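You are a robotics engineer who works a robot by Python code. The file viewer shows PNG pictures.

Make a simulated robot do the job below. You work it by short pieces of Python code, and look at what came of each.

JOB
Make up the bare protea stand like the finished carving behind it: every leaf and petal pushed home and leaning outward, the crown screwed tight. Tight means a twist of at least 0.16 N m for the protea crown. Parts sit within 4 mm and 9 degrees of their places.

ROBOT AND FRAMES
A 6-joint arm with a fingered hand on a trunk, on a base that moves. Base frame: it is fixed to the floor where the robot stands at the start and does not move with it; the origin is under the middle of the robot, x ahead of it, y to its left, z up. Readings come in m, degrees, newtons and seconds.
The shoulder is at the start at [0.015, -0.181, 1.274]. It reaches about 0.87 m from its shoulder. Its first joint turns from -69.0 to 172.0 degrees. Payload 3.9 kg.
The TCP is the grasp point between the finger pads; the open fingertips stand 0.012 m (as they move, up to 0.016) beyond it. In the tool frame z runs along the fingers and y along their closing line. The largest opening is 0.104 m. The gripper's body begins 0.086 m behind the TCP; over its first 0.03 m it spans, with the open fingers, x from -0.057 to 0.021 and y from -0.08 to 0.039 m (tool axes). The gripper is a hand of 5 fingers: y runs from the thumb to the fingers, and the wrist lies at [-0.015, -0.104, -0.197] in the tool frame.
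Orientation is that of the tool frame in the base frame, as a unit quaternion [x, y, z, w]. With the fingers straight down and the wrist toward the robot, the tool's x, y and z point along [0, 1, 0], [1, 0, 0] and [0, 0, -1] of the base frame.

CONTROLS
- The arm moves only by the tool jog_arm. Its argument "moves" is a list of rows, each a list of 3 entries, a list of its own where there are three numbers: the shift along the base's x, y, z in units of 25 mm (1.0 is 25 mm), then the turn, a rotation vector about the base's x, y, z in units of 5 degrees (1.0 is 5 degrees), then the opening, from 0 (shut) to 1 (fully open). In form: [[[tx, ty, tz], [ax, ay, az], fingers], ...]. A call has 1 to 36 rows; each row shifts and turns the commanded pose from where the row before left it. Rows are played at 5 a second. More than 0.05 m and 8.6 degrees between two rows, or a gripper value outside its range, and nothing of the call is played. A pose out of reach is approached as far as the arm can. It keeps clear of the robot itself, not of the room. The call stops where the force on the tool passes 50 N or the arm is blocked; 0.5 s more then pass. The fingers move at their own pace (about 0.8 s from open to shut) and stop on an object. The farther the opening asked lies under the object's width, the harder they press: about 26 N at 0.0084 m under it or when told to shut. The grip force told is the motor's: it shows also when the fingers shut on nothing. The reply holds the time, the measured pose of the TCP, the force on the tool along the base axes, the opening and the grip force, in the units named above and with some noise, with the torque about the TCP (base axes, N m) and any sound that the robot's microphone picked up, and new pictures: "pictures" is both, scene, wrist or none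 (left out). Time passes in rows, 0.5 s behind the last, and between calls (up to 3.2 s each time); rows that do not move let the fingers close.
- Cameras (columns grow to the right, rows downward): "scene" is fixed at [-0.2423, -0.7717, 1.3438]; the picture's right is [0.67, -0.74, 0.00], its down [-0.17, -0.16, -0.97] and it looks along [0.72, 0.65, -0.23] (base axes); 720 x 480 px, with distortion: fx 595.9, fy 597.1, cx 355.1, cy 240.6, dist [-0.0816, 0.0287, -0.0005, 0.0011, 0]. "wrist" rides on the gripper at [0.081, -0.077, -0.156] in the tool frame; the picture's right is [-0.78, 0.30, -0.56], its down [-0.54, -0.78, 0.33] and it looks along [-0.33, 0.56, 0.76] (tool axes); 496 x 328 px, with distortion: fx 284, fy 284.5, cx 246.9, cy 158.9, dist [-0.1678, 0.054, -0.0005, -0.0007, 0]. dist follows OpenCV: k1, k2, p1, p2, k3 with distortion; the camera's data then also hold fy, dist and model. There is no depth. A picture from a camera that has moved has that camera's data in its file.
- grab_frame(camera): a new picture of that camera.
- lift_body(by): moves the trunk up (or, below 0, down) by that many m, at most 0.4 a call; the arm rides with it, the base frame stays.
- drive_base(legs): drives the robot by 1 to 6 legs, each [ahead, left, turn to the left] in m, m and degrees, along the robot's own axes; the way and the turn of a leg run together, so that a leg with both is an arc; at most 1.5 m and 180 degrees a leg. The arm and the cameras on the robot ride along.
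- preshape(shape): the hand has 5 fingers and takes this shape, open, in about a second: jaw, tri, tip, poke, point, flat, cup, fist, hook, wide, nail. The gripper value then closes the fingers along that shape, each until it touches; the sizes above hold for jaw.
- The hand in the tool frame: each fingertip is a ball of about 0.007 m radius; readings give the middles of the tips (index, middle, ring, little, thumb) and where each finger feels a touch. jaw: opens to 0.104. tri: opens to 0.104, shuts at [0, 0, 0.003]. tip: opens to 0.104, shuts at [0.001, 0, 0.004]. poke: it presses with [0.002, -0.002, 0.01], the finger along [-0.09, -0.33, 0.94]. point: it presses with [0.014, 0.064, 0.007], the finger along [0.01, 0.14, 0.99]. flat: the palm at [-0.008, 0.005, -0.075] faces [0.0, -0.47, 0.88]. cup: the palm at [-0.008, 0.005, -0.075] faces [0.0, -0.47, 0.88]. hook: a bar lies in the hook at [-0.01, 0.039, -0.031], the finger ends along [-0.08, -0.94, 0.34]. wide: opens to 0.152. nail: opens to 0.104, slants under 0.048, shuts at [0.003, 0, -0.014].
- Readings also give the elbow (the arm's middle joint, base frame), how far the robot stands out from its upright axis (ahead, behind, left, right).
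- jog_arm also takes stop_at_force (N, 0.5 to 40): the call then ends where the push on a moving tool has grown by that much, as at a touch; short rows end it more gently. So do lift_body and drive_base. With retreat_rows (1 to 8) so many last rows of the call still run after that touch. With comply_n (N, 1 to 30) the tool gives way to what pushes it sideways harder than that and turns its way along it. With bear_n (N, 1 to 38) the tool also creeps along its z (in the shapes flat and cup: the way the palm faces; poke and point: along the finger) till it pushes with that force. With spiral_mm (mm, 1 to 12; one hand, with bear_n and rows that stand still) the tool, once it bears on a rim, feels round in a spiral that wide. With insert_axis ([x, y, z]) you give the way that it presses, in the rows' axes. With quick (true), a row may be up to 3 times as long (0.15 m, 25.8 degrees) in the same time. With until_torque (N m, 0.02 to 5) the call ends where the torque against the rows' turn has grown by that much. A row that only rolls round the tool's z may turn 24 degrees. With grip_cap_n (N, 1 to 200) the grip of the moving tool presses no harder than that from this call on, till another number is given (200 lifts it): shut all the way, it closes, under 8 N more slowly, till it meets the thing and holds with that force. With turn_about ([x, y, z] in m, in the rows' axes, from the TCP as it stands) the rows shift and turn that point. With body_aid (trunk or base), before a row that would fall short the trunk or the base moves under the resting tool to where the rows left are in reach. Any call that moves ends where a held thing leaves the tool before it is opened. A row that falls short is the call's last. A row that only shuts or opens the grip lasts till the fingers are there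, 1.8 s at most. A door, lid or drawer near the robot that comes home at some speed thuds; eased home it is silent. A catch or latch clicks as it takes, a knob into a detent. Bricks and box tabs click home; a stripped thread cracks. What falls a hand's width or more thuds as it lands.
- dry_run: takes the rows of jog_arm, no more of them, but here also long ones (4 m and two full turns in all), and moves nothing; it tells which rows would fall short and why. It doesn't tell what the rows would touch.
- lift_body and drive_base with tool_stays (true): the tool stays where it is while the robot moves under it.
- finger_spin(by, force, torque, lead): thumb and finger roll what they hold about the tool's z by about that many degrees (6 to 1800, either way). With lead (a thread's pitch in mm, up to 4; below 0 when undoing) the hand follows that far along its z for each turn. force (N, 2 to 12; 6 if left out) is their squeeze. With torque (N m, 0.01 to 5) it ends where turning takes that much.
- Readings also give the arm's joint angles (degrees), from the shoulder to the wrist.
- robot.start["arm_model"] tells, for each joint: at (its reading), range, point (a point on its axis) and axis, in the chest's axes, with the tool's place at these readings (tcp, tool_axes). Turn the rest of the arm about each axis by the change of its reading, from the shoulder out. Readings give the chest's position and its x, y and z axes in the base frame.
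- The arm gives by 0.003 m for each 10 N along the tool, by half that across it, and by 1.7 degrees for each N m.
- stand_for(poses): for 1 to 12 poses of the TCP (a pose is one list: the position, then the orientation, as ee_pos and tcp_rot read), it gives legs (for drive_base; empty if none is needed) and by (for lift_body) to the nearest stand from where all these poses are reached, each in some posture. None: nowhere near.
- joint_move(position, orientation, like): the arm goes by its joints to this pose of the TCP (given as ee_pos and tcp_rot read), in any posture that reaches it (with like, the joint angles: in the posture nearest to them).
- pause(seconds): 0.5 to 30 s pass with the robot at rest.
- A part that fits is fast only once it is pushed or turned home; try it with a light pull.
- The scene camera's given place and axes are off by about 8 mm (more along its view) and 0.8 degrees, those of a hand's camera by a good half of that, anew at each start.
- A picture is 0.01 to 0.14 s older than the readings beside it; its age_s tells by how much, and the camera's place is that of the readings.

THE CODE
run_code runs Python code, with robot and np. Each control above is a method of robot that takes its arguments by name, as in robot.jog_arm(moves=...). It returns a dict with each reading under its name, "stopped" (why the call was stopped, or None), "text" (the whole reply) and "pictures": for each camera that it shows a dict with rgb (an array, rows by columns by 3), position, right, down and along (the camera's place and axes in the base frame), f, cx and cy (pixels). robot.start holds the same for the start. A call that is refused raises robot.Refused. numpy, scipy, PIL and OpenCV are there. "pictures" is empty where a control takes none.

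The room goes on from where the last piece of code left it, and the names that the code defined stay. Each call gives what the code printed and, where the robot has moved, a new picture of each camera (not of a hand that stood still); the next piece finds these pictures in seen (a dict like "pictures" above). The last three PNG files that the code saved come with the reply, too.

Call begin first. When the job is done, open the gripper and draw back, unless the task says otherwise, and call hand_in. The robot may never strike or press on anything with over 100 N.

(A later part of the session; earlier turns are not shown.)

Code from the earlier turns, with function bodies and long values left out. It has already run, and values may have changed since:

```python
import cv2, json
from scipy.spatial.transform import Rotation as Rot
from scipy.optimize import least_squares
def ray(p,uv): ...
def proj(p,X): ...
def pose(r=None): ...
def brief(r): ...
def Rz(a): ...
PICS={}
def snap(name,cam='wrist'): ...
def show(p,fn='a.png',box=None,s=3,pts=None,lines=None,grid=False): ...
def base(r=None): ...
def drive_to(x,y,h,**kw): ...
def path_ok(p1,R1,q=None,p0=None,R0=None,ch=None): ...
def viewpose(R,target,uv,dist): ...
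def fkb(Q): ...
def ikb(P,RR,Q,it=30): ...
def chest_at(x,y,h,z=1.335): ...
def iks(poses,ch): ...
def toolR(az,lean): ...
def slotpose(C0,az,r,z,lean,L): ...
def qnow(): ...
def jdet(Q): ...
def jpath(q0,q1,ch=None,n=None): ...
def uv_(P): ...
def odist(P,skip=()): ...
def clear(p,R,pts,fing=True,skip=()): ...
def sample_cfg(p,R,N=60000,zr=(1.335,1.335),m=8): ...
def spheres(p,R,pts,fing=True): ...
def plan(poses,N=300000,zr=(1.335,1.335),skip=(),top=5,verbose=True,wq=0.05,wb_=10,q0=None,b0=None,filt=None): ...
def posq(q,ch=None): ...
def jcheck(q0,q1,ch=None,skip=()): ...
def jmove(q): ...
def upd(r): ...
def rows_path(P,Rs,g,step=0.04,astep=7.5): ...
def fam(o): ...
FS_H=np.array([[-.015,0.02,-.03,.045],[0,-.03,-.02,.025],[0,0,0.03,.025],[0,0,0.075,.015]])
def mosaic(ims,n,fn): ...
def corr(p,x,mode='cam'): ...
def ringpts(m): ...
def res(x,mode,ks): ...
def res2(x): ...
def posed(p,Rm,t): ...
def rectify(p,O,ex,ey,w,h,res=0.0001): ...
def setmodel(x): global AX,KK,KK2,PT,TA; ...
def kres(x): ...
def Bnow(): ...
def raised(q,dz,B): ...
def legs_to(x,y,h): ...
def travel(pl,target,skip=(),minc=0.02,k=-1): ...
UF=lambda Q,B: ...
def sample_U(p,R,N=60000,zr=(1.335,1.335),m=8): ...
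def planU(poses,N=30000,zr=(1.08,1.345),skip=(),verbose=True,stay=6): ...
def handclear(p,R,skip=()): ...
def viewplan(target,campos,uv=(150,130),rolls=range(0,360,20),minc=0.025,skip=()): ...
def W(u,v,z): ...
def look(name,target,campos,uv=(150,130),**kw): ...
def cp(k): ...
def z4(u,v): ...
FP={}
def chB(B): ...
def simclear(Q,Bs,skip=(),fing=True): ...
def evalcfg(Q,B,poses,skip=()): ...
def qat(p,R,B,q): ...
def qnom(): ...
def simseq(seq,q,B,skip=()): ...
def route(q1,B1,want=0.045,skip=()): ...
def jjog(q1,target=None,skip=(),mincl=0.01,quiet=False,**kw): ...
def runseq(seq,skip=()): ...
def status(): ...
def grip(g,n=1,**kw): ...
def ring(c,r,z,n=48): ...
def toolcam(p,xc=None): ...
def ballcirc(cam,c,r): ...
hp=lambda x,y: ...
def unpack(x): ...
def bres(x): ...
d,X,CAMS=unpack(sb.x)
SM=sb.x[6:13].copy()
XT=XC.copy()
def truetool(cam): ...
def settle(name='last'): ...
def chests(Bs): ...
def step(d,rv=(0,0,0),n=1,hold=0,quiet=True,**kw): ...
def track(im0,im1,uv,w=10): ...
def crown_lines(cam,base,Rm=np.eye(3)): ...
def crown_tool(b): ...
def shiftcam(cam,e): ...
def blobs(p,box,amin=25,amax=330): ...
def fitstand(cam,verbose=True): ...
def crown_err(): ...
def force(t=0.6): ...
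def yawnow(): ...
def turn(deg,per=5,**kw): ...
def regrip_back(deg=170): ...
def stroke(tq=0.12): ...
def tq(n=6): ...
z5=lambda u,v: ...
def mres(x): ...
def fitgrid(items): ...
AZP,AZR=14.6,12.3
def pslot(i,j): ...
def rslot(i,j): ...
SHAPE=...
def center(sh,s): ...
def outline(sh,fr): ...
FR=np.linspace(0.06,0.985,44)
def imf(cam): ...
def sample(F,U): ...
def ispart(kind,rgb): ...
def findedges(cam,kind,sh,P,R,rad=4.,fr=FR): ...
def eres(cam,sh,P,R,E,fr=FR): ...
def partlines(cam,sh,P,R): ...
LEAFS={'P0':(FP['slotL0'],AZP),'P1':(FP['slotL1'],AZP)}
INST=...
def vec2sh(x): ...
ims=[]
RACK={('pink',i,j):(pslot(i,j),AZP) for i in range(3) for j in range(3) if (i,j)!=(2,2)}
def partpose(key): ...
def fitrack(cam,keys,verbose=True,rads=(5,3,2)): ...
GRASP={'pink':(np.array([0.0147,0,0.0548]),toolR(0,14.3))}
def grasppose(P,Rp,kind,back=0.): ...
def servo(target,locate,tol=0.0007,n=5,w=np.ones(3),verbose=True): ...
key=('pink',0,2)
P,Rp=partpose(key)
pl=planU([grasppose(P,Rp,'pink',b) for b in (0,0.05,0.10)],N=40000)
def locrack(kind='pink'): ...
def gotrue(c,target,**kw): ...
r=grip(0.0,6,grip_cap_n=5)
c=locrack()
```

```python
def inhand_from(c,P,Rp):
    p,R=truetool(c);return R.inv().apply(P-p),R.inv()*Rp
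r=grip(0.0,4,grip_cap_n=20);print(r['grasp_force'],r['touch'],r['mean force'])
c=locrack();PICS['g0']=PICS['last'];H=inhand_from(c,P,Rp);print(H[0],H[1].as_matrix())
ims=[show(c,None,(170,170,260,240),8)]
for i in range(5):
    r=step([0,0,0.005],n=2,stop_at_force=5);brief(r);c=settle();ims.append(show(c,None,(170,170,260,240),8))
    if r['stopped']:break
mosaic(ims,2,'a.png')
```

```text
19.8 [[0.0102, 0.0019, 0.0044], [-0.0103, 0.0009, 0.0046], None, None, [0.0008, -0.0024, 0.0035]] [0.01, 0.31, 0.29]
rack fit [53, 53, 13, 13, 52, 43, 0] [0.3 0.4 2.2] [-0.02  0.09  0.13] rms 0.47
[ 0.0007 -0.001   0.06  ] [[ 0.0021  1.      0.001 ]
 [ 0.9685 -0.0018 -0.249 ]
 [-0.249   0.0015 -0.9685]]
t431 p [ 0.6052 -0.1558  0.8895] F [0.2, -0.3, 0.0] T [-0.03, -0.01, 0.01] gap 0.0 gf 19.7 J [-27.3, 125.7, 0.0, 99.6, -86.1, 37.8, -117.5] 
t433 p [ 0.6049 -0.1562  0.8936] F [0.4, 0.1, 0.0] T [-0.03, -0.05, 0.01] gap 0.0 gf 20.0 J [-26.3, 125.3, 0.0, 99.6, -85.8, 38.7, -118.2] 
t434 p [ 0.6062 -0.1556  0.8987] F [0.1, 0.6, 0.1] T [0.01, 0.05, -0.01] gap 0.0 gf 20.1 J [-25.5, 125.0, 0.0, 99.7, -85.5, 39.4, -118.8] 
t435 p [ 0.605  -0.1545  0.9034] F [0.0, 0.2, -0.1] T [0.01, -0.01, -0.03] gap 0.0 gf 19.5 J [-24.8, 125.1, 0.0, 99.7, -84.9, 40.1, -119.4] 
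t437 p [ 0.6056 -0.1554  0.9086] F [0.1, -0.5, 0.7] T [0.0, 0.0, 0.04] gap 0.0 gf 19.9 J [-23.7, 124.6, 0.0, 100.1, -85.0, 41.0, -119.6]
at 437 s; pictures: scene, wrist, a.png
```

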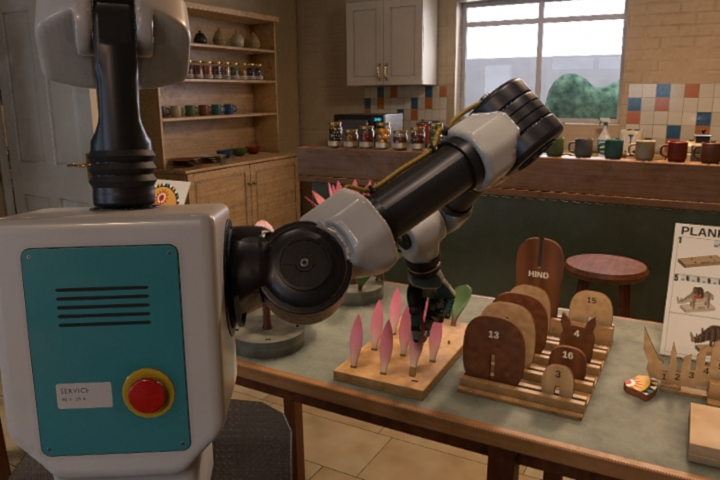

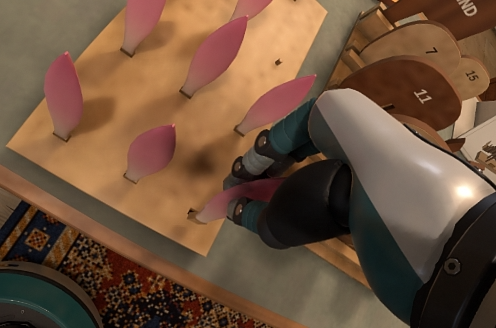

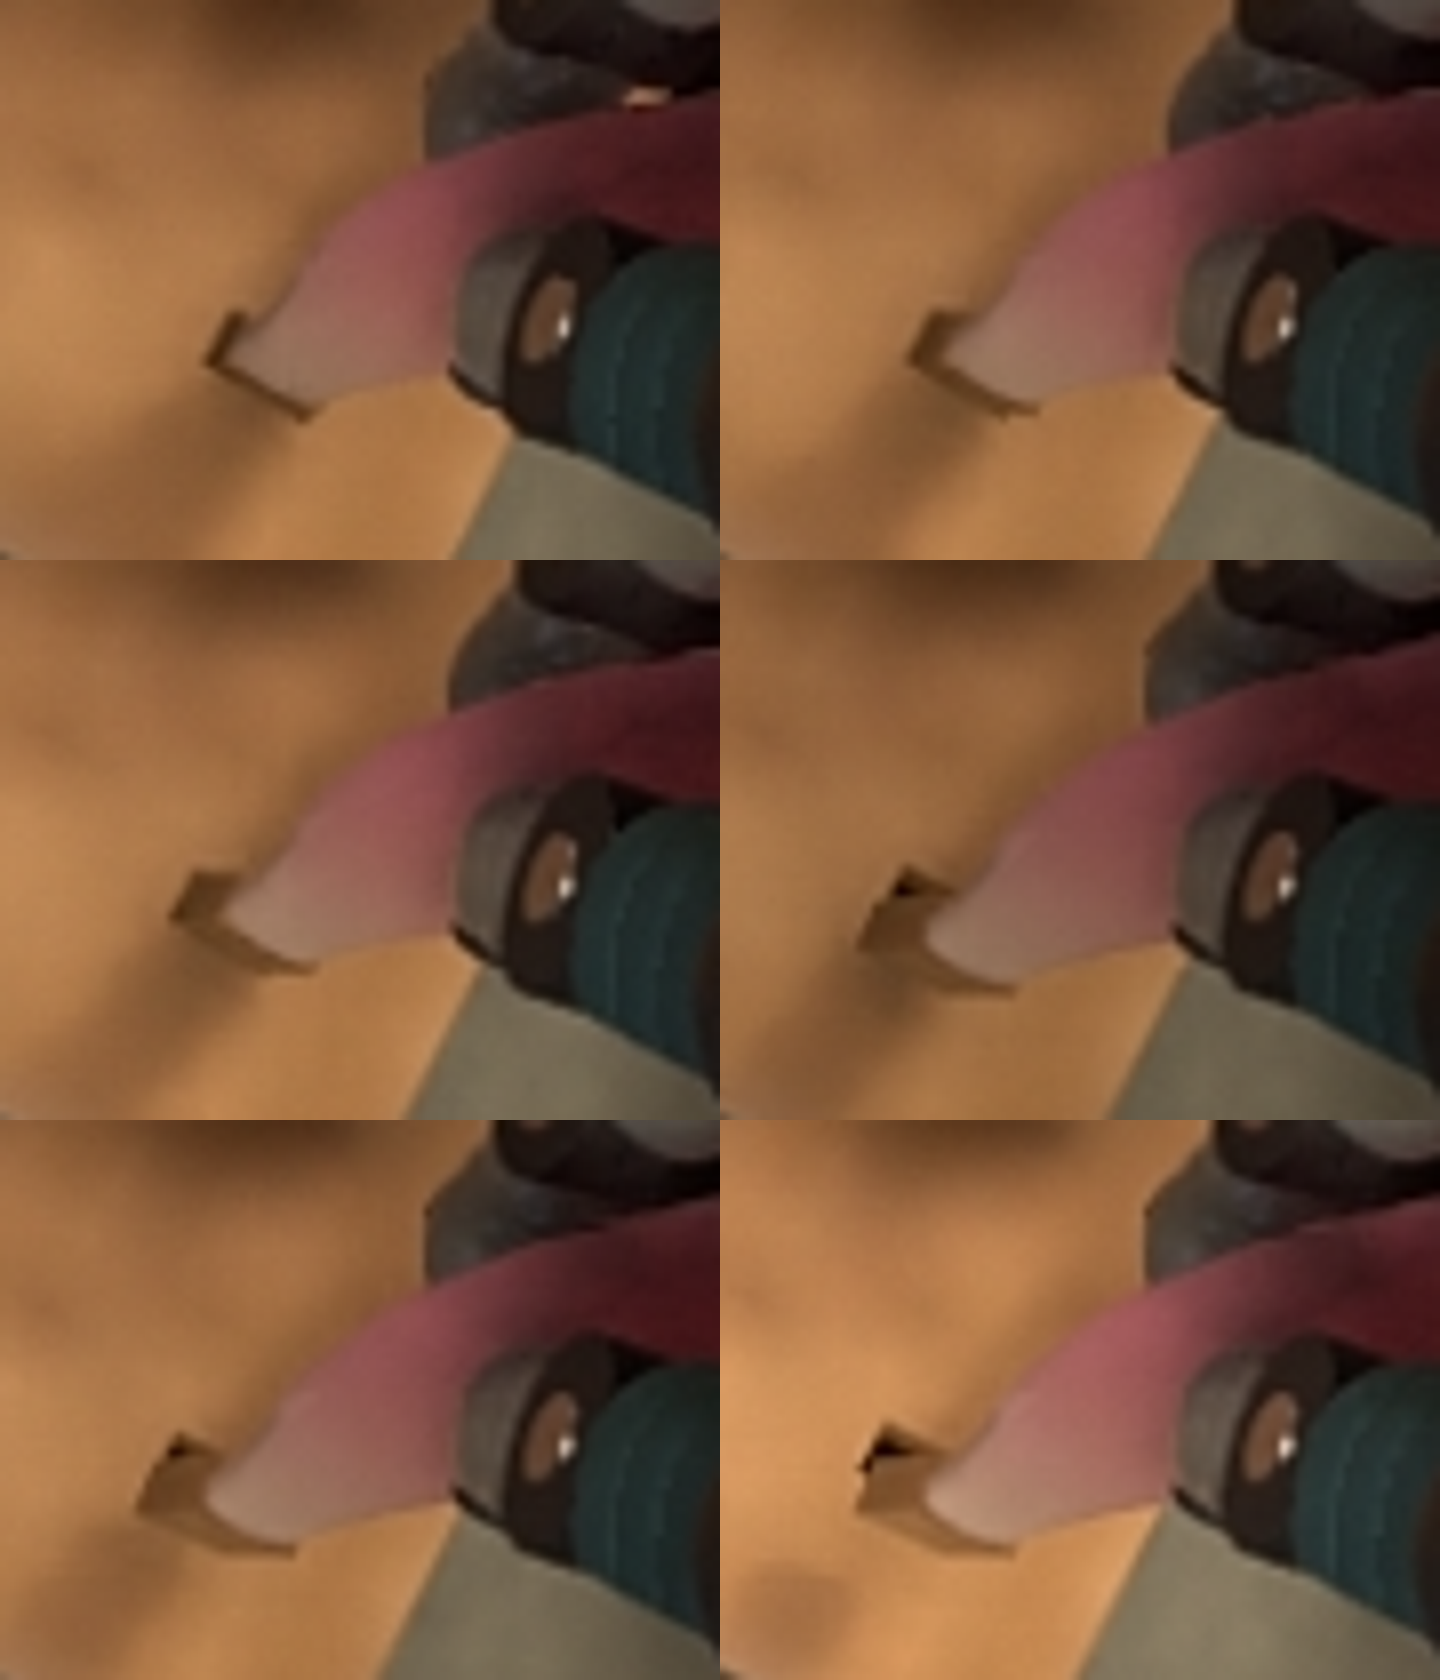

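```python
FS=FS_H
r=step([0,0,0.02],n=4,stop_at_force=4);c=settle();a=show(c,None,(170,170,260,240),8)
r=step([0,0,0.11],n=5);brief(r);c=settle();b=show(c,None,(170,170,260,240),8);mosaic([a,b],2,'a.png')
SCN=PICS['s2'];print(ray(SCN,(520,130)))
Ps=SCN['position']+ray(SCN,(500,260))*0.46;print(Ps,uv_(Ps))
for az in (-150,-120,-90,-60,-30,0,30,60,90,120,150,180):
    print(az,end='');pl=planU([(Ps+[0,0,0.05],toolR(az,14))],N=20000)
```

```text
t440 p [ 0.6046 -0.1543  1.0402] F [0.6, 0.3, 0.1] T [-0.04, 0.0, 0.01] gap 0.0 gf 20.0 J [-5.8, 126.0, 0.0, 98.1, -73.1, 57.4, -132.0] 
[ 0.8921  0.4493 -0.0482]
[ 0.1507 -0.5638  1.2258] (np.float64(-0.5790206557542318), np.float64(-0.6716703226575371))
-150  sc46 [  3. 125.   0. 120. -44.  95.  36.] [-0.22 -0.49 41.19  1.34] m20 sv0.081 cl0.604
-120  sc46 [  3. 125.   0.  95. -77.  93. -81.] [  0.01  -0.   -23.65   1.31] m22 sv0.092 cl0.616
-90  sc47 [ 15. 126.   0. 106. -75.  95. -87.] [-0.11 -0.12 -8.38  1.29] m20 sv0.086 cl0.630
-60  sc47 [  20.  126.    0.   97.  -73.   90. -122.] [-0.15 -0.11 -6.01  1.24] m21 sv0.093 cl0.643
-30  sc47 [  15.  126.    0.  113.  -63.   69. -150.] [ -0.06  -0.15 -20.51   1.29] m21 sv0.081 cl0.651
0  sc47 [ 24. 123.   0.  78. -48.  94. 150.] [  0.    -0.03 -21.65   1.16] m21 sv0.097 cl0.652
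30  sc48 [ 23. 124.   0.  82. -42.  95. 138.] [-0.11 -0.11 -8.81  1.17] m20 sv0.101 cl0.646
60  sc48 [ 19. 122.   0.  94. -36.  92. 117.] [-0.1  -0.16 -9.59  1.22] m23 sv0.099 cl0.633
90  sc48 [ 24. 127.   0.  95. -32.  95. 120.] [-0.26 -0.36 22.43  1.18] m20 sv0.109 cl0.619
120  sc48 [ 16. 127.   0. 118. -29.  94.  71.] [ -0.02  -0.25 -11.28   1.27] m20 sv0.092 cl0.606
150  sc47 [  8. 127.   0. 119. -36.  94.  51.] [-0.08 -0.28 -0.85  1.31] m20 sv0.088 cl0.599
180  sc47 [  3. 125.   0. 120. -44.  94.  38.] [-0.15 -0.33 13.92  1.34] m21 sv0.082 cl0.598
at 441 s; pictures: scene, wrist, a.png
```

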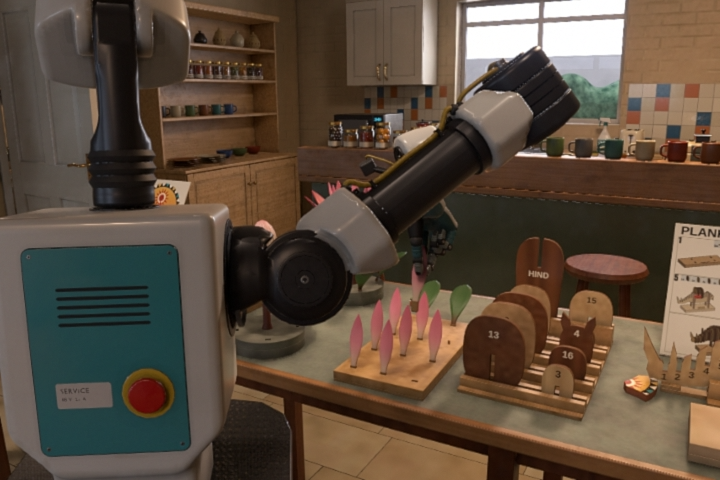

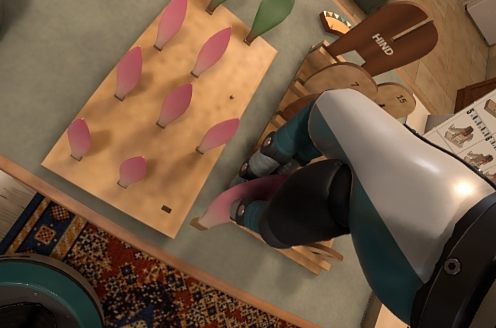

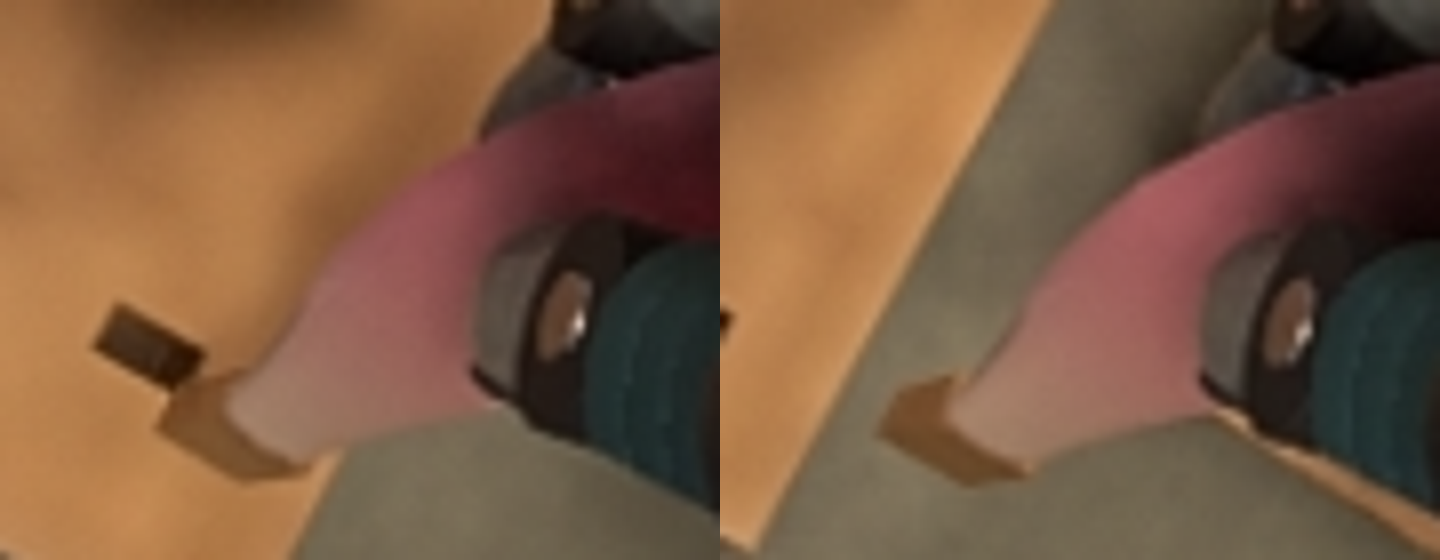

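```python
im0=PICS['last']['rgb'];uv=np.array([[194.,223.],[232,208]])
for i in range(4):
    r=upd(robot.pause(seconds=3));c=settle();print(r['grasp_force'],r['fingertips'],r['touch'],(track(im0,c['rgb'],uv,5)-uv).round(2).tolist())
def tangbox(L=0.018,w=0.0115,t=0.005):
    X=np.array([[a*t/2,b*w/2,z] for z in(0,-L) for a,b in((-1,-1),(-1,1),(1,1),(1,-1))]);return X
def tanglines(cam,P,R,X):
    U=proj(cam,X@R.as_matrix().T+P);return [U[[0,1,2,3,0]],U[[4,5,6,7,4]]]+[U[[i,i+4]] for i in range(4)]
TC=toolcam(c,XT)
def tc(c): 
    q=toolcam(c,XT);q.pop('_f',None);return q
def tilt(H,a,b=0,c_=0,d=(0,0,0)):
    Q=Rot.from_rotvec(np.radians([a,b,c_]));o=np.array([0,0,0.004]);return o+Q.apply(H[0]-o)+np.array(d),Q*H[1]
ims=[]
for a in (0,5,8,11):
    H2=tilt(H,a);ims.append(show(c,None,(180,160,290,240),7,lines=partlines(tc(c),SHAPE['pink'],*H2)+tanglines(tc(c),*H2,tangbox())))
mosaic(ims,2,'a.png')
```

```text
20.4 [[0.0051, 0.008, 0.0039], [-0.0099, 0.0072, 0.0035], [-0.0247, -0.0034, -0.0654], [-0.0374, -0.0058, -0.0699], [-0.0021, -0.0066, 0.0038]] [[0.0038, 0.0024, 0.0039], [-0.0092, 0.002, 0.0033], None, None, [-0.0022, -0.002, 0.0029]] [[-0.07, 0.9], [0.68, 4.66]]
20.1 [[0.0106, 0.0046, 0.0035], [-0.0118, 0.0074, 0.0045], [-0.0247, -0.0034, -0.0654], [-0.0374, -0.0058, -0.0699], [-0.0038, -0.0061, 0.0024]] [[0.0086, 0.0014, 0.0029], [-0.0114, 0.0039, 0.0038], None, None, [-0.0033, -0.0019, 0.0028]] [[4.17, 10.07], [3.93, 1.54]]
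19.4 [[0.0057, 0.0076, 0.0039], [-0.0111, 0.0053, 0.0037], [-0.0247, -0.0034, -0.0654], [-0.0374, -0.0058, -0.0699], [-0.0022, -0.007, 0.0034]] [[0.0052, 0.0033, 0.0036], [-0.011, 0.0008, 0.0031], None, None, [-0.0022, -0.0031, 0.0028]] [[5.91, 6.56], [1.21, 2.76]]
20.3 [[0.0057, 0.0076, 0.0039], [-0.0111, 0.0053, 0.0037], [-0.0247, -0.0034, -0.0654], [-0.0374, -0.0058, -0.0699], [-0.0022, -0.007, 0.0034]] [[0.0046, 0.0033, 0.0029], [-0.0107, 0.0024, 0.0032], None, None, [-0.0026, -0.0034, 0.0032]] [[5.88, 6.57], [1.2, 2.74]]
at 455 s; pictures: scene, wrist, a.png
```

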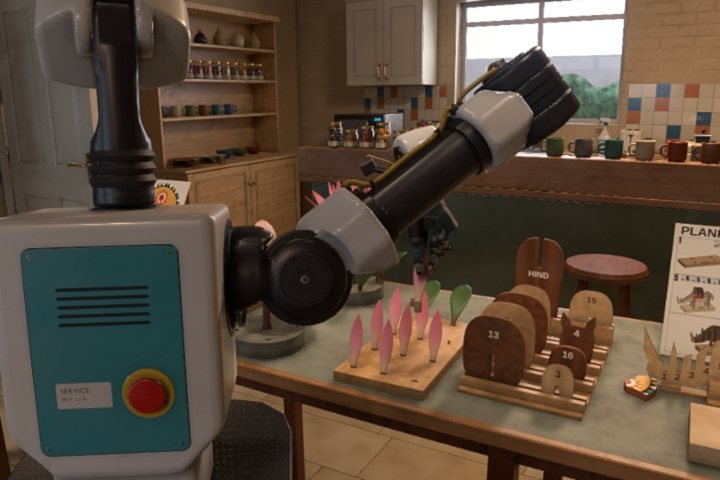

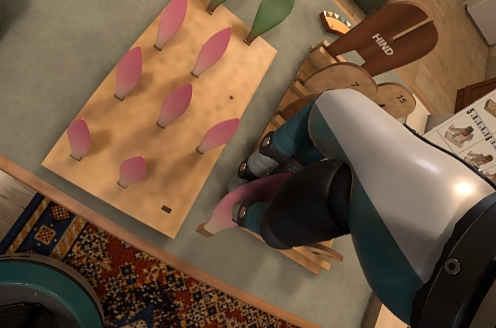

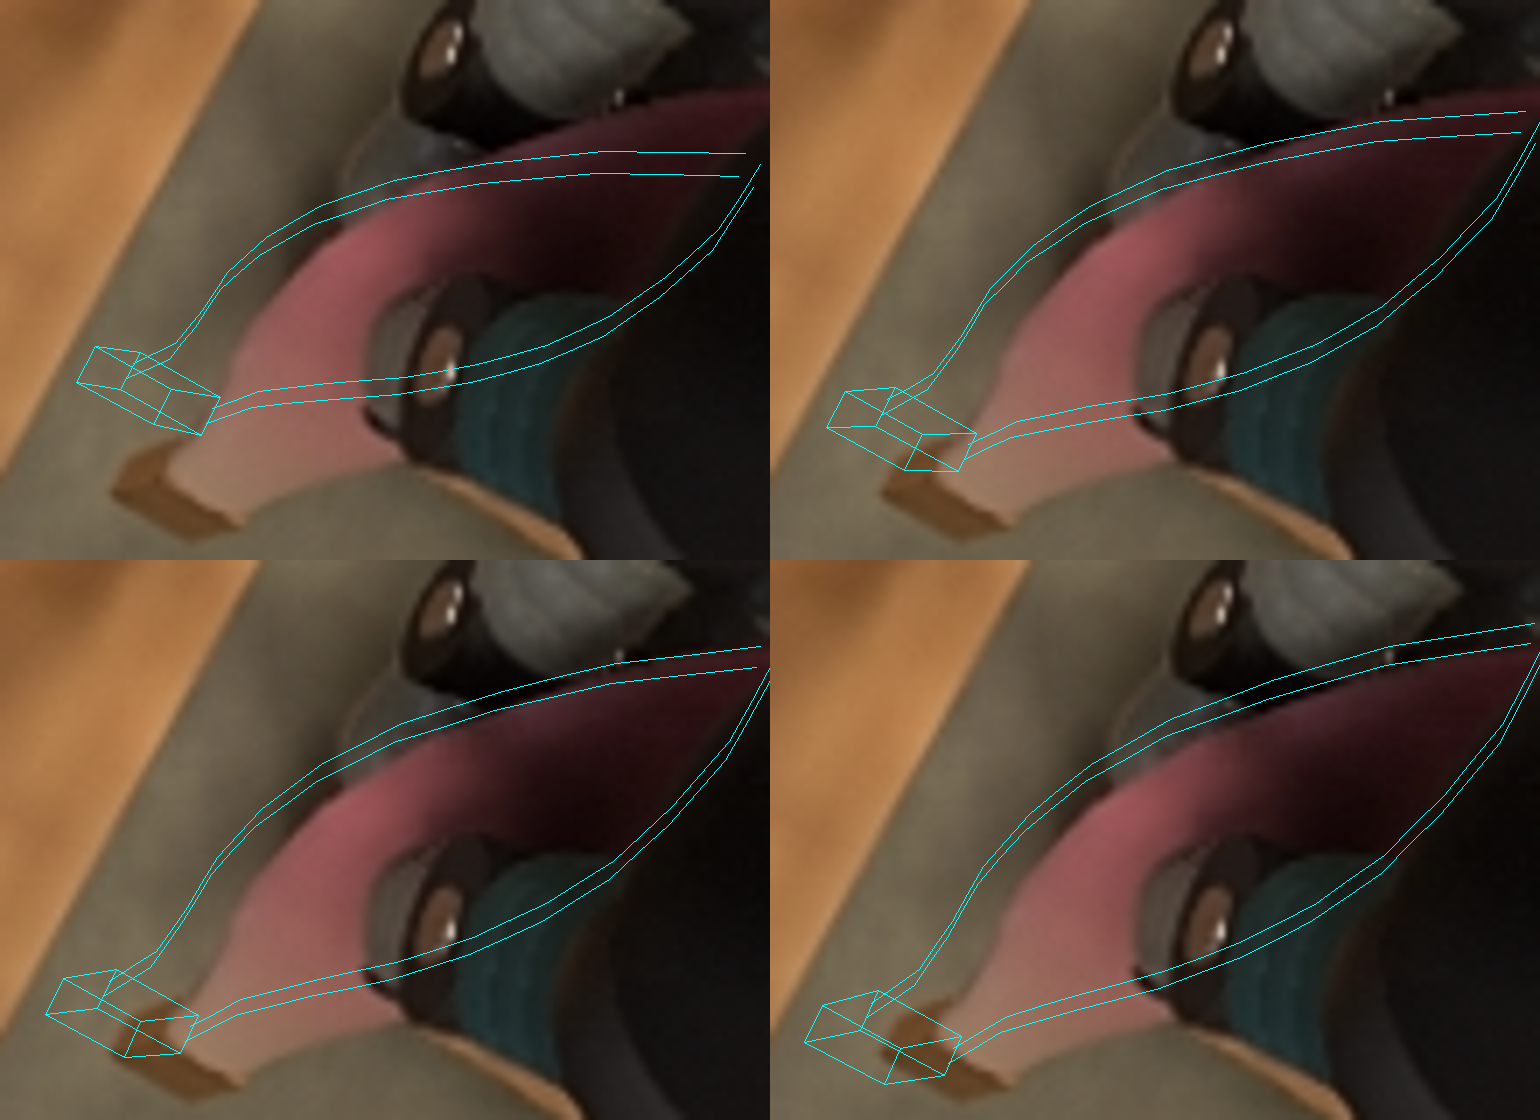

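```python
im0=PICS['last']['rgb'];uv=np.array([[199.,230.],[212,233],[232,206],[238,190]])
r=grip(0.0,3,grip_cap_n=9)
ims=[]
for i in range(6):
    r=upd(robot.pause(seconds=1.5));c=snap('last');print(r['grasp_force'],np.array(r['fingertips'])[[0,1,4]].tolist(),(track(im0,c['rgb'],uv,5)-uv).round(2).tolist());ims.append(show(c,None,(180,150,300,250),4))
mosaic(ims,3,'a.png')
```

```text
9.1 [[0.0084, 0.0056, 0.0045], [-0.0076, 0.0057, 0.0034], [-0.0001, -0.0091, 0.003]] [[-1.81, -10.53], [-4.81, -9.87], [-5.06, 0.63], [-3.23, 1.53]]
8.8 [[0.0084, 0.0056, 0.0045], [-0.0076, 0.0057, 0.0034], [0.0011, -0.0094, 0.0034]] [[-2.91, -10.57], [-5.65, -10.08], [-6.17, 0.53], [-4.92, 1.91]]
9.1 [[0.0084, 0.0056, 0.0045], [-0.0076, 0.0057, 0.0034], [0.0011, -0.0094, 0.0034]] [[-2.5, -10.22], [-5.61, -9.52], [-3.97, -1.48], [-1.6, 0.42]]
8.9 [[0.0084, 0.0056, 0.0045], [-0.0076, 0.0057, 0.0034], [0.0011, -0.0094, 0.0034]] [[-2.85, -10.06], [-5.42, -9.52], [-5.49, -0.45], [-3.78, 0.96]]
9.4 [[0.0084, 0.0056, 0.0045], [-0.0074, 0.0077, 0.004], [0.0011, -0.0094, 0.0034]] [[-2.97, -9.81], [-5.47, -9.37], [-5.44, -0.35], [-4.49, 1.19]]
8.8 [[0.0084, 0.0056, 0.0045], [-0.0074, 0.0077, 0.004], [0.0011, -0.0094, 0.0034]] [[-2.9, -9.77], [-5.29, -9.14], [-4.7, -0.7], [-3.36, 0.74]]
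at 465 s; pictures: scene, wrist, a.png
```

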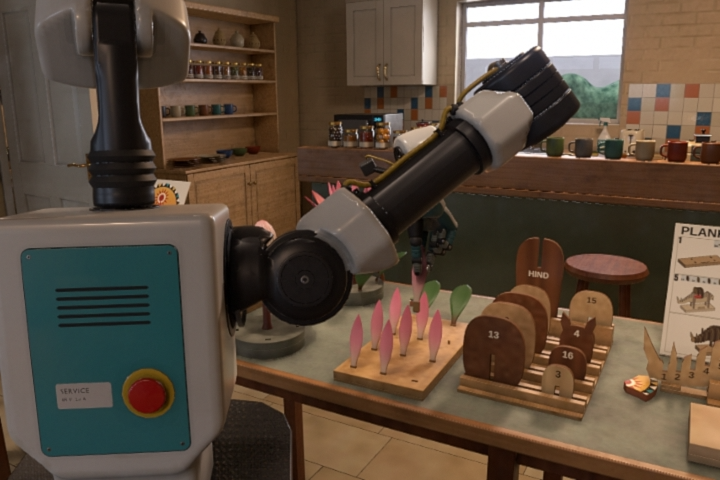

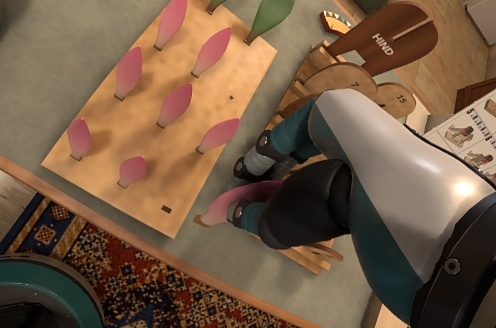

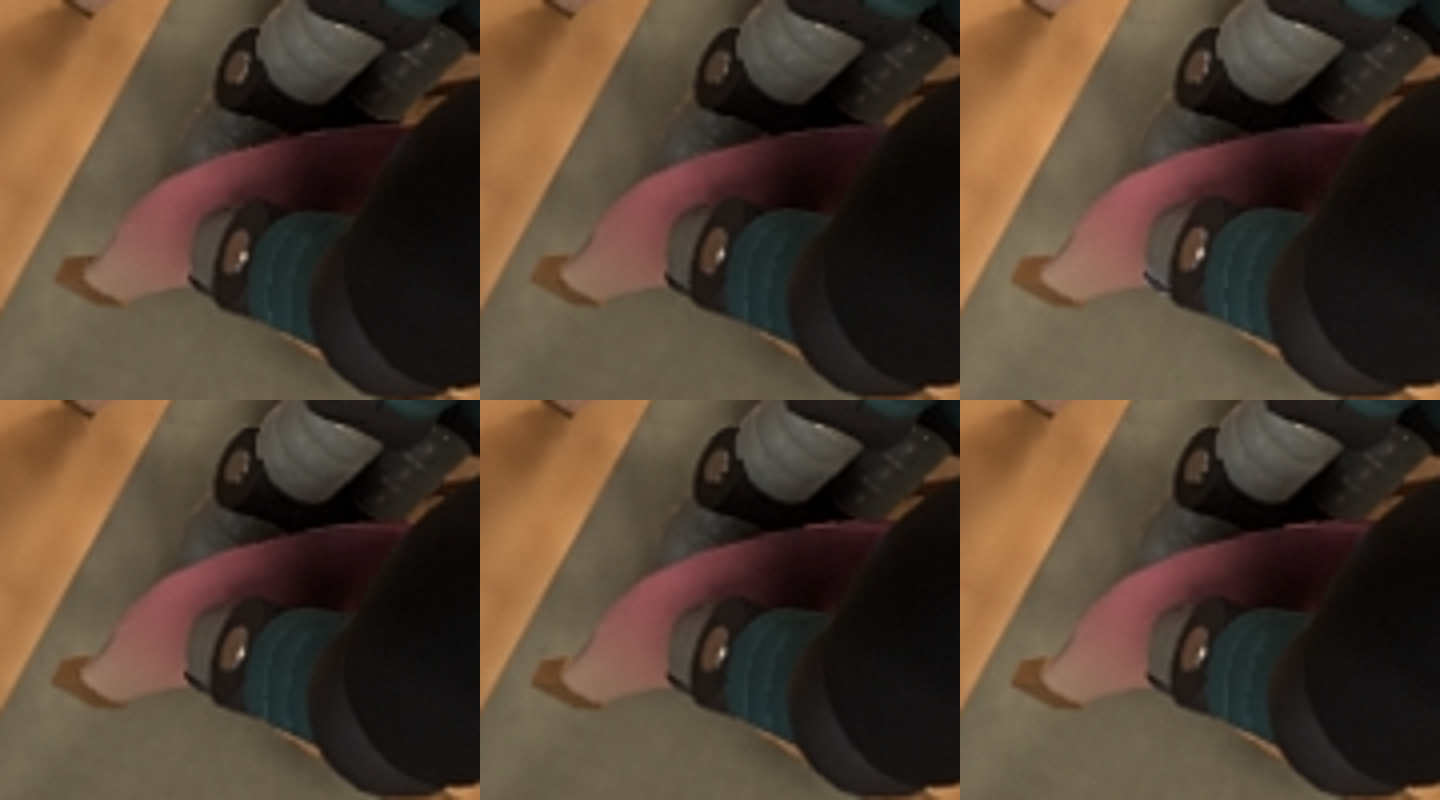

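```python
Ps=SCN['position']+ray(SCN,(480,230))*0.42
tg1=(Ps+[0,0,0.05],toolR(-60,14));tg2=(Ps+[0,0,0.05],toolR(-150,14))
pl=planU([(tg1[0],toolR(a,14)) for a in(-60,-90,-120,-150)],N=60000)
travel(pl,tg1,k=0);c=settle('hA');
def sceneavg(n=5):
    ps=[snap('t','scene') for i in range(n)];p=dict(ps[0]);p['rgb']=np.mean([q['rgb'] for q in ps],0).round().astype(np.uint8);return p
sA=sceneavg();u=proj(sA,pose()[0]);a=show(sA,None,(u[0]-70,u[1]-80,u[0]+70,u[1]+140),5,grid=20)
jjog(pl['Q'][-1],tg2);c=settle('hB');sB=sceneavg();u=proj(sB,pose()[0]);b=show(sB,None,(u[0]-70,u[1]-80,u[0]+70,u[1]+140),5,grid=20);mosaic([a,b],2,'a.png')
mosaic([show(PICS[k],None,(180,150,300,250),6) for k in('hA','hB')],2,'b.png')
```

```text
sc40 [   3.  116.    0.   71.  -76.   80. -154.] [ -0.09   0.08 -17.3    1.32] m16 sv0.069 cl0.652
route clearance 0.046 [('lift', 1.32), ('xy', [-0.09, 0.08]), ('turn', -17.3), ('lift', 1.32)]
  left over [ 0.0006 -0.0043 -0.0004] 0.4
t477 p [ 0.1169 -0.5712  1.3055] F [0.1, 0.1, 0.0] T [-0.01, -0.02, -0.02] gap 0.0 gf 9.1 J [-7.3, 119.5, 0.0, 62.7, -67.6, 75.0, -160.3] 
t481 p [ 0.112  -0.5663  1.3044] F [-0.3, 0.4, 0.3] T [0.0, -0.01, 0.0] gap 0.0 gf 8.9 J [-24.6, 132.0, 0.0, 52.8, -64.2, 97.9, -76.3]
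at 481 s; pictures: scene, wrist, a.png, b.png
```

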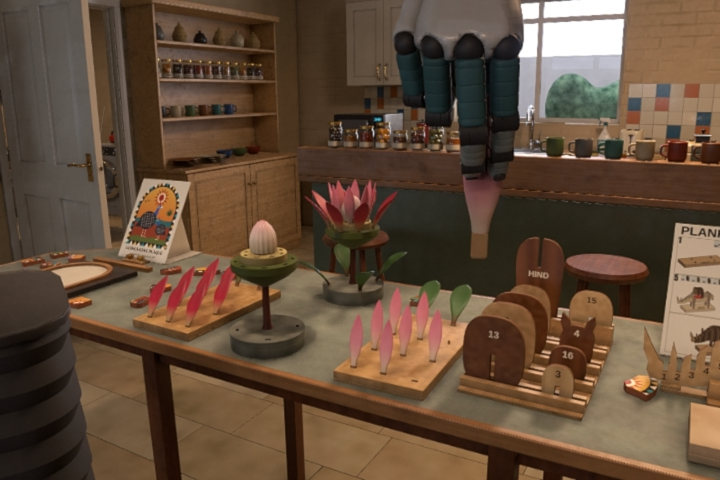

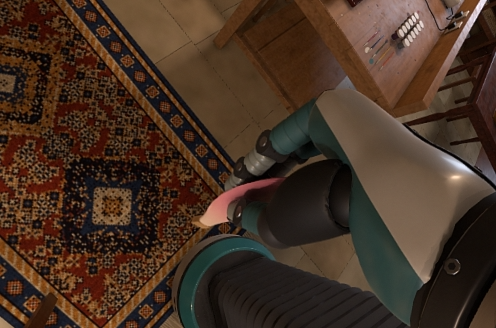

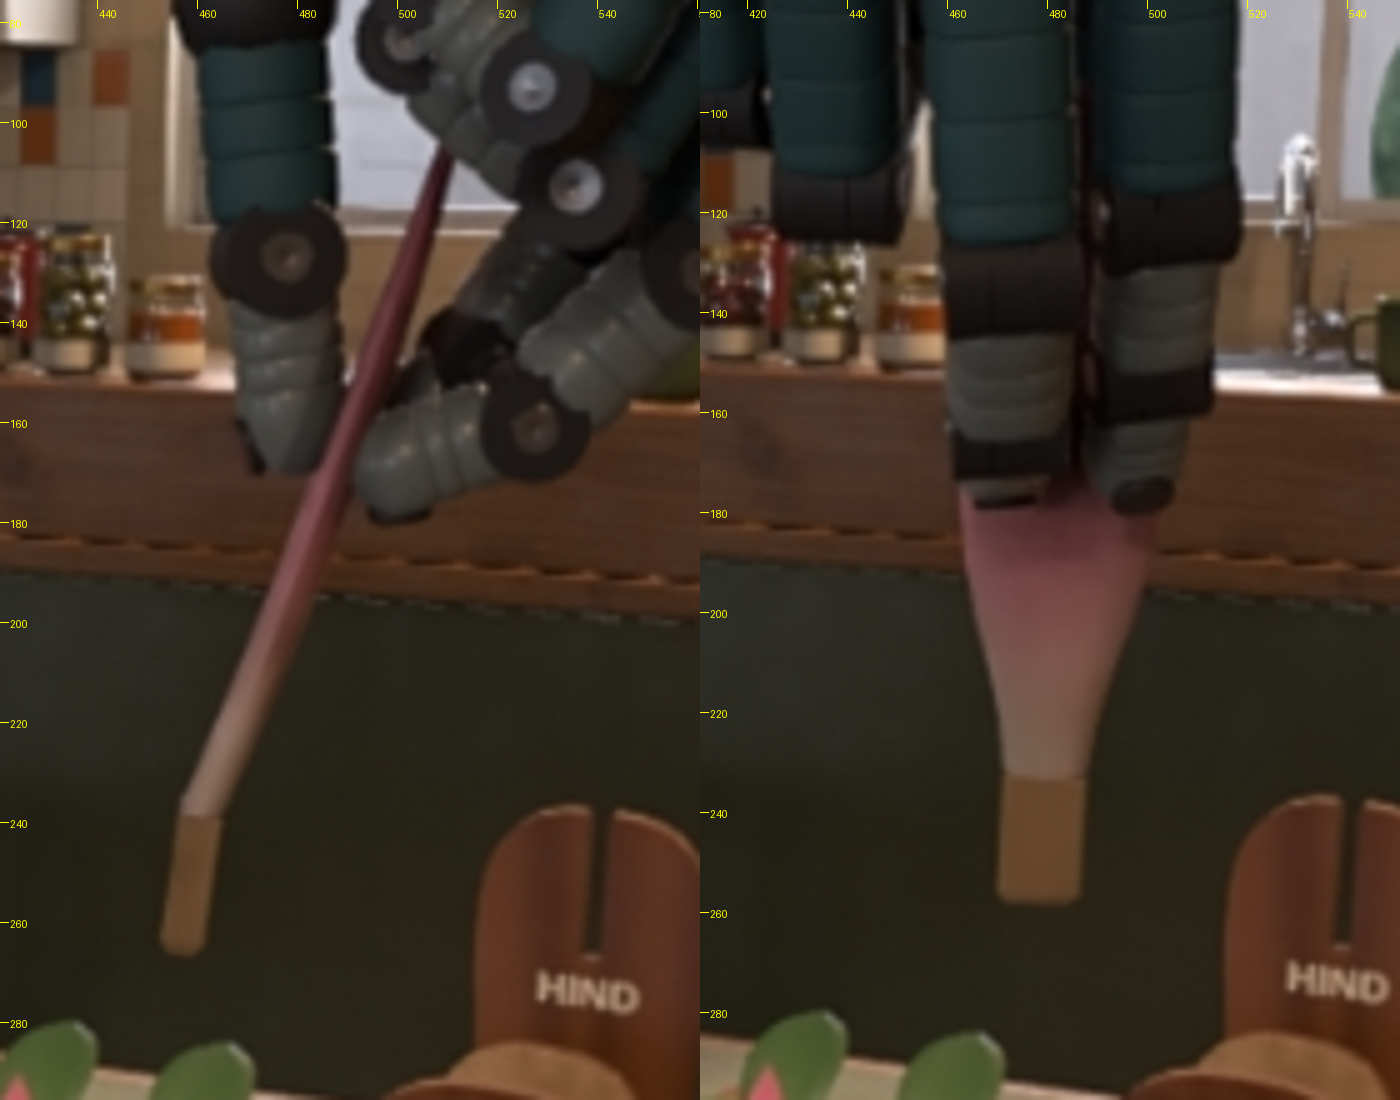

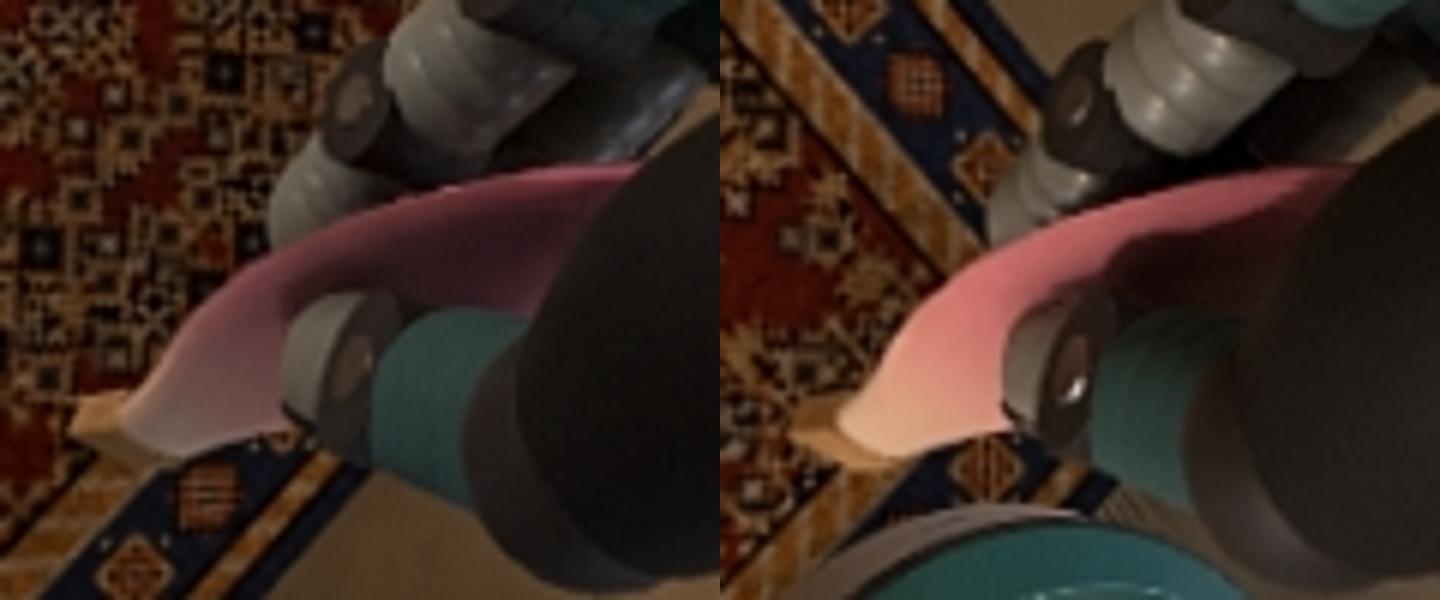

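```python
TW,TT,TL=0.012,0.0058,0.0185
TOP={'pink':0.0,'red':0.0,'leaf':0.0}
def tangsegs(kind,campos):
    z1=TOP[kind];z0=z1-TL+0.0004;a=-np.sign(-campos[0])*TT/2;b=np.sign(campos[1])*TW/2   # a,b: faces turned to the camera
    a=np.sign(campos[0])*TT/2
    A=lambda x,y,z:np.array([x,y,z])
    return [(A(a,b*.8,z0),A(a,-b*.8,z0),6),(A(a*.6,b,z0),A(-a*.6,b,z0),3),(A(-a,b,z0+.002),A(-a,b,z1-.002),4),(A(a,-b,z0+.002),A(a,-b,z1-.002),4)]
def tangedges(cam,kind,P,R,rad):
    Rm=R.as_matrix();cpos=Rm.T@(cam['position']-P);F=imf(cam);ts=np.arange(-rad,rad+.01,0.25);out=[]
    for A,B,n in tangsegs(kind,cpos):
        X=A+(B-A)*np.linspace(0,1,n)[:,None];U=proj(cam,X@Rm.T+P);T=U[-1]-U[0];T/=np.linalg.norm(T);N=np.array([T[1],-T[0]])
        S=U[:,None]+ts[None,:,None]*N
        g=np.linalg.norm(sample(F,S+0.6*N)-sample(F,S-0.6*N),axis=2);sc=g*np.exp(-0.5*(ts/rad)**2)
        for i in range(n):
            j=sc[i].argmax()
            if 0<j<len(ts)-1 and sc[i,j]>0.12 and g[i,j]>=max(g[i,j-1],g[i,j+1]):
                dt=0.125*(g[i,j-1]-g[i,j+1])/(g[i,j-1]-2*g[i,j]+g[i,j+1]-1e-9);out.append([*X[i],*(U[i]+(ts[j]+dt)*N),*N])
    return np.array(out).reshape(-1,7)
def hpose(H0,x): return tilt(H0,x[0],x[1],x[2],np.array(x[3:6])/1000)
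HSIG=np.array([10,5,4,2.0,0.8,0.8])
def ispart(kind,rgb):
    r,g,b=rgb[...,0]+1.,rgb[...,1]+1.,rgb[...,2]+1.
    if kind=='leaf': return (g>0.97*r)&(g>1.25*b)
    if kind=='red': return (r>1.55*g)&(b>0.8*g)
    return (r>1.22*g)&(b>0.8*g)
def fithand(c,kind,H0,x0,tang=True,search=True,verbose=True,sig=None,xp=None):
    cam=tc(c);sh=SHAPE[kind];x=np.array(x0,float);sig=HSIG if sig is None else sig;xp=np.zeros(6) if xp is None else xp
    def run(x,rads):
        for rad in rads:
            H=hpose(H0,x);E=findedges(cam,kind,sh,*H,rad);Tn=tangedges(cam,kind,*H,min(rad,2.)) if tang and rad<=3 else np.zeros((0,7))
            if len(E)<6: return x,None,0,0
            def f(x):
                H=hpose(H0,x);o=[eres(cam,sh,*H,E)/0.6,(x-xp)/sig*1.5]
                if len(Tn): o.append(((proj(cam,Tn[:,:3]@H[1].as_matrix().T+H[0])-Tn[:,3:5])*Tn[:,5:7]).sum(1)/0.3)
                return np.concatenate(o)
            s=least_squares(f,x,loss='cauchy');x=s.x
        return x,s,len(E),len(Tn)
    best=None
    for d in ([(0,0),(4,0),(-4,0),(0,5),(0,-5),(8,0)] if search else [(0,0)]):
        xx,s,ne,nt=run(x+[d[0],d[1],0,0,0,0],(5,3,2,1.5) if search else (3,2,1.5))
        if s is None: continue
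        q=np.sum(np.abs(s.fun)<1.2)-s.cost*0.3
        if best is None or q>best[0]: best=(q,xx,s,ne,nt)
    q,x,s,ne,nt=best
    if verbose: print('hand fit',x.round(1),'edges',ne,nt,'inliers',int(np.sum(np.abs(s.fun)<1.2))-6,'tang tip',(tangtip(hpose(H0,x),kind)*1000).round(1))
    return x
def tangtip(H,kind): return H[0]+H[1].apply([0,0,TOP[kind]-TL])
def tangX(kind): return tangbox(TL,TW,TT)+[0,0,TOP[kind]]
def showhand(c,kind,H,fn=None,extra=[],box=(170,165,280,250),s=7):
    return show(c,fn,box,s,lines=partlines(tc(c),SHAPE[kind],*H)+tanglines(tc(c),*H,tangX(kind))+extra)
H0=H
def islot(k): a=SM[6]+45*k;return np.r_[SM[:2]+SM[4]*np.array([np.cos(np.radians(a)),np.sin(np.radians(a))]),SM[2]],a
def oslot(k): a=SM[6]+22.5+45*k;return np.r_[SM[:2]+SM[5]*np.array([np.cos(np.radians(a)),np.sin(np.radians(a))]),SM[3]],a
def toolfor(Ptip,az,H,kind):
    # tool pose that puts the tang's tip at Ptip with the tang upright and the blade leaning toward az
    R=Rz(az)*H[1].inv();return np.array(Ptip)-R.apply(tangtip(H,kind)),R
ims=[]
for k in('hA','hB'):
    x=fithand(PICS[k],'pink',H0,[4,0,0,0,0,0]);ims.append(showhand(PICS[k],'pink',hpose(H0,x)))
mosaic(ims,2,'a.png')
Hc=hpose(H0,x)
for k in range(8):
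    S,az=islot(k);print(k,round(az),end='');planU([toolfor(S+[0,0,h],az,Hc,'pink') for h in(-0.02,0.02,0.10)],N=20000,skip=('stand','crown'))
```

```text
hand fit [ 9.   2.6 -1.5 -0.7 -0.3  0.1] edges 28 11 inliers 34 tang tip [ 3.3 -8.3 77.5]
hand fit [ 5.2 -2.9 -7.5  1.7 -2.7  0.2] edges 40 11 inliers 43 tang tip [-1.4 -5.6 78.1]
0 29  sc48 [ -22.  120.    0.   86.  -78.   45. -134.] [-0.06  0.1  58.98  1.27] m22 sv0.070 cl0.187
1 74  sc47 [-46. 125.   0.  76. -17.  32. 129.] [-0.1   0.18 50.04  1.32] m20 sv0.066 cl0.184
2 119  sc48 [-41. 122.   0.  87. -19.  42.  98.] [-0.04  0.11 57.59  1.32] m23 sv0.074 cl0.191
3 164  sc48 [-42. 122.   0.  79. -22.  66.  59.] [-0.07  0.1  60.83  1.32] m23 sv0.083 cl0.204
4 209  sc48 [-42. 125.   0.  88. -38.  73.  30.] [-0.02  0.1  60.21  1.34] m22 sv0.093 cl0.215
5 254  sc48 [-45. 127.   0.  80. -55.  78. -12.] [-0.06  0.11 60.29  1.34] m20 sv0.094 cl0.219
6 299  sc48 [-29. 118.   0.  87. -84.  80. -43.] [-0.05  0.1  62.77  1.32] m20 sv0.071 cl0.213
7 344  sc48 [-32. 120.   0.  78. -85.  55. -96.] [-0.1   0.17 55.61  1.31] m25 sv0.072 cl0.199
at 481 s; pictures: a.png
```

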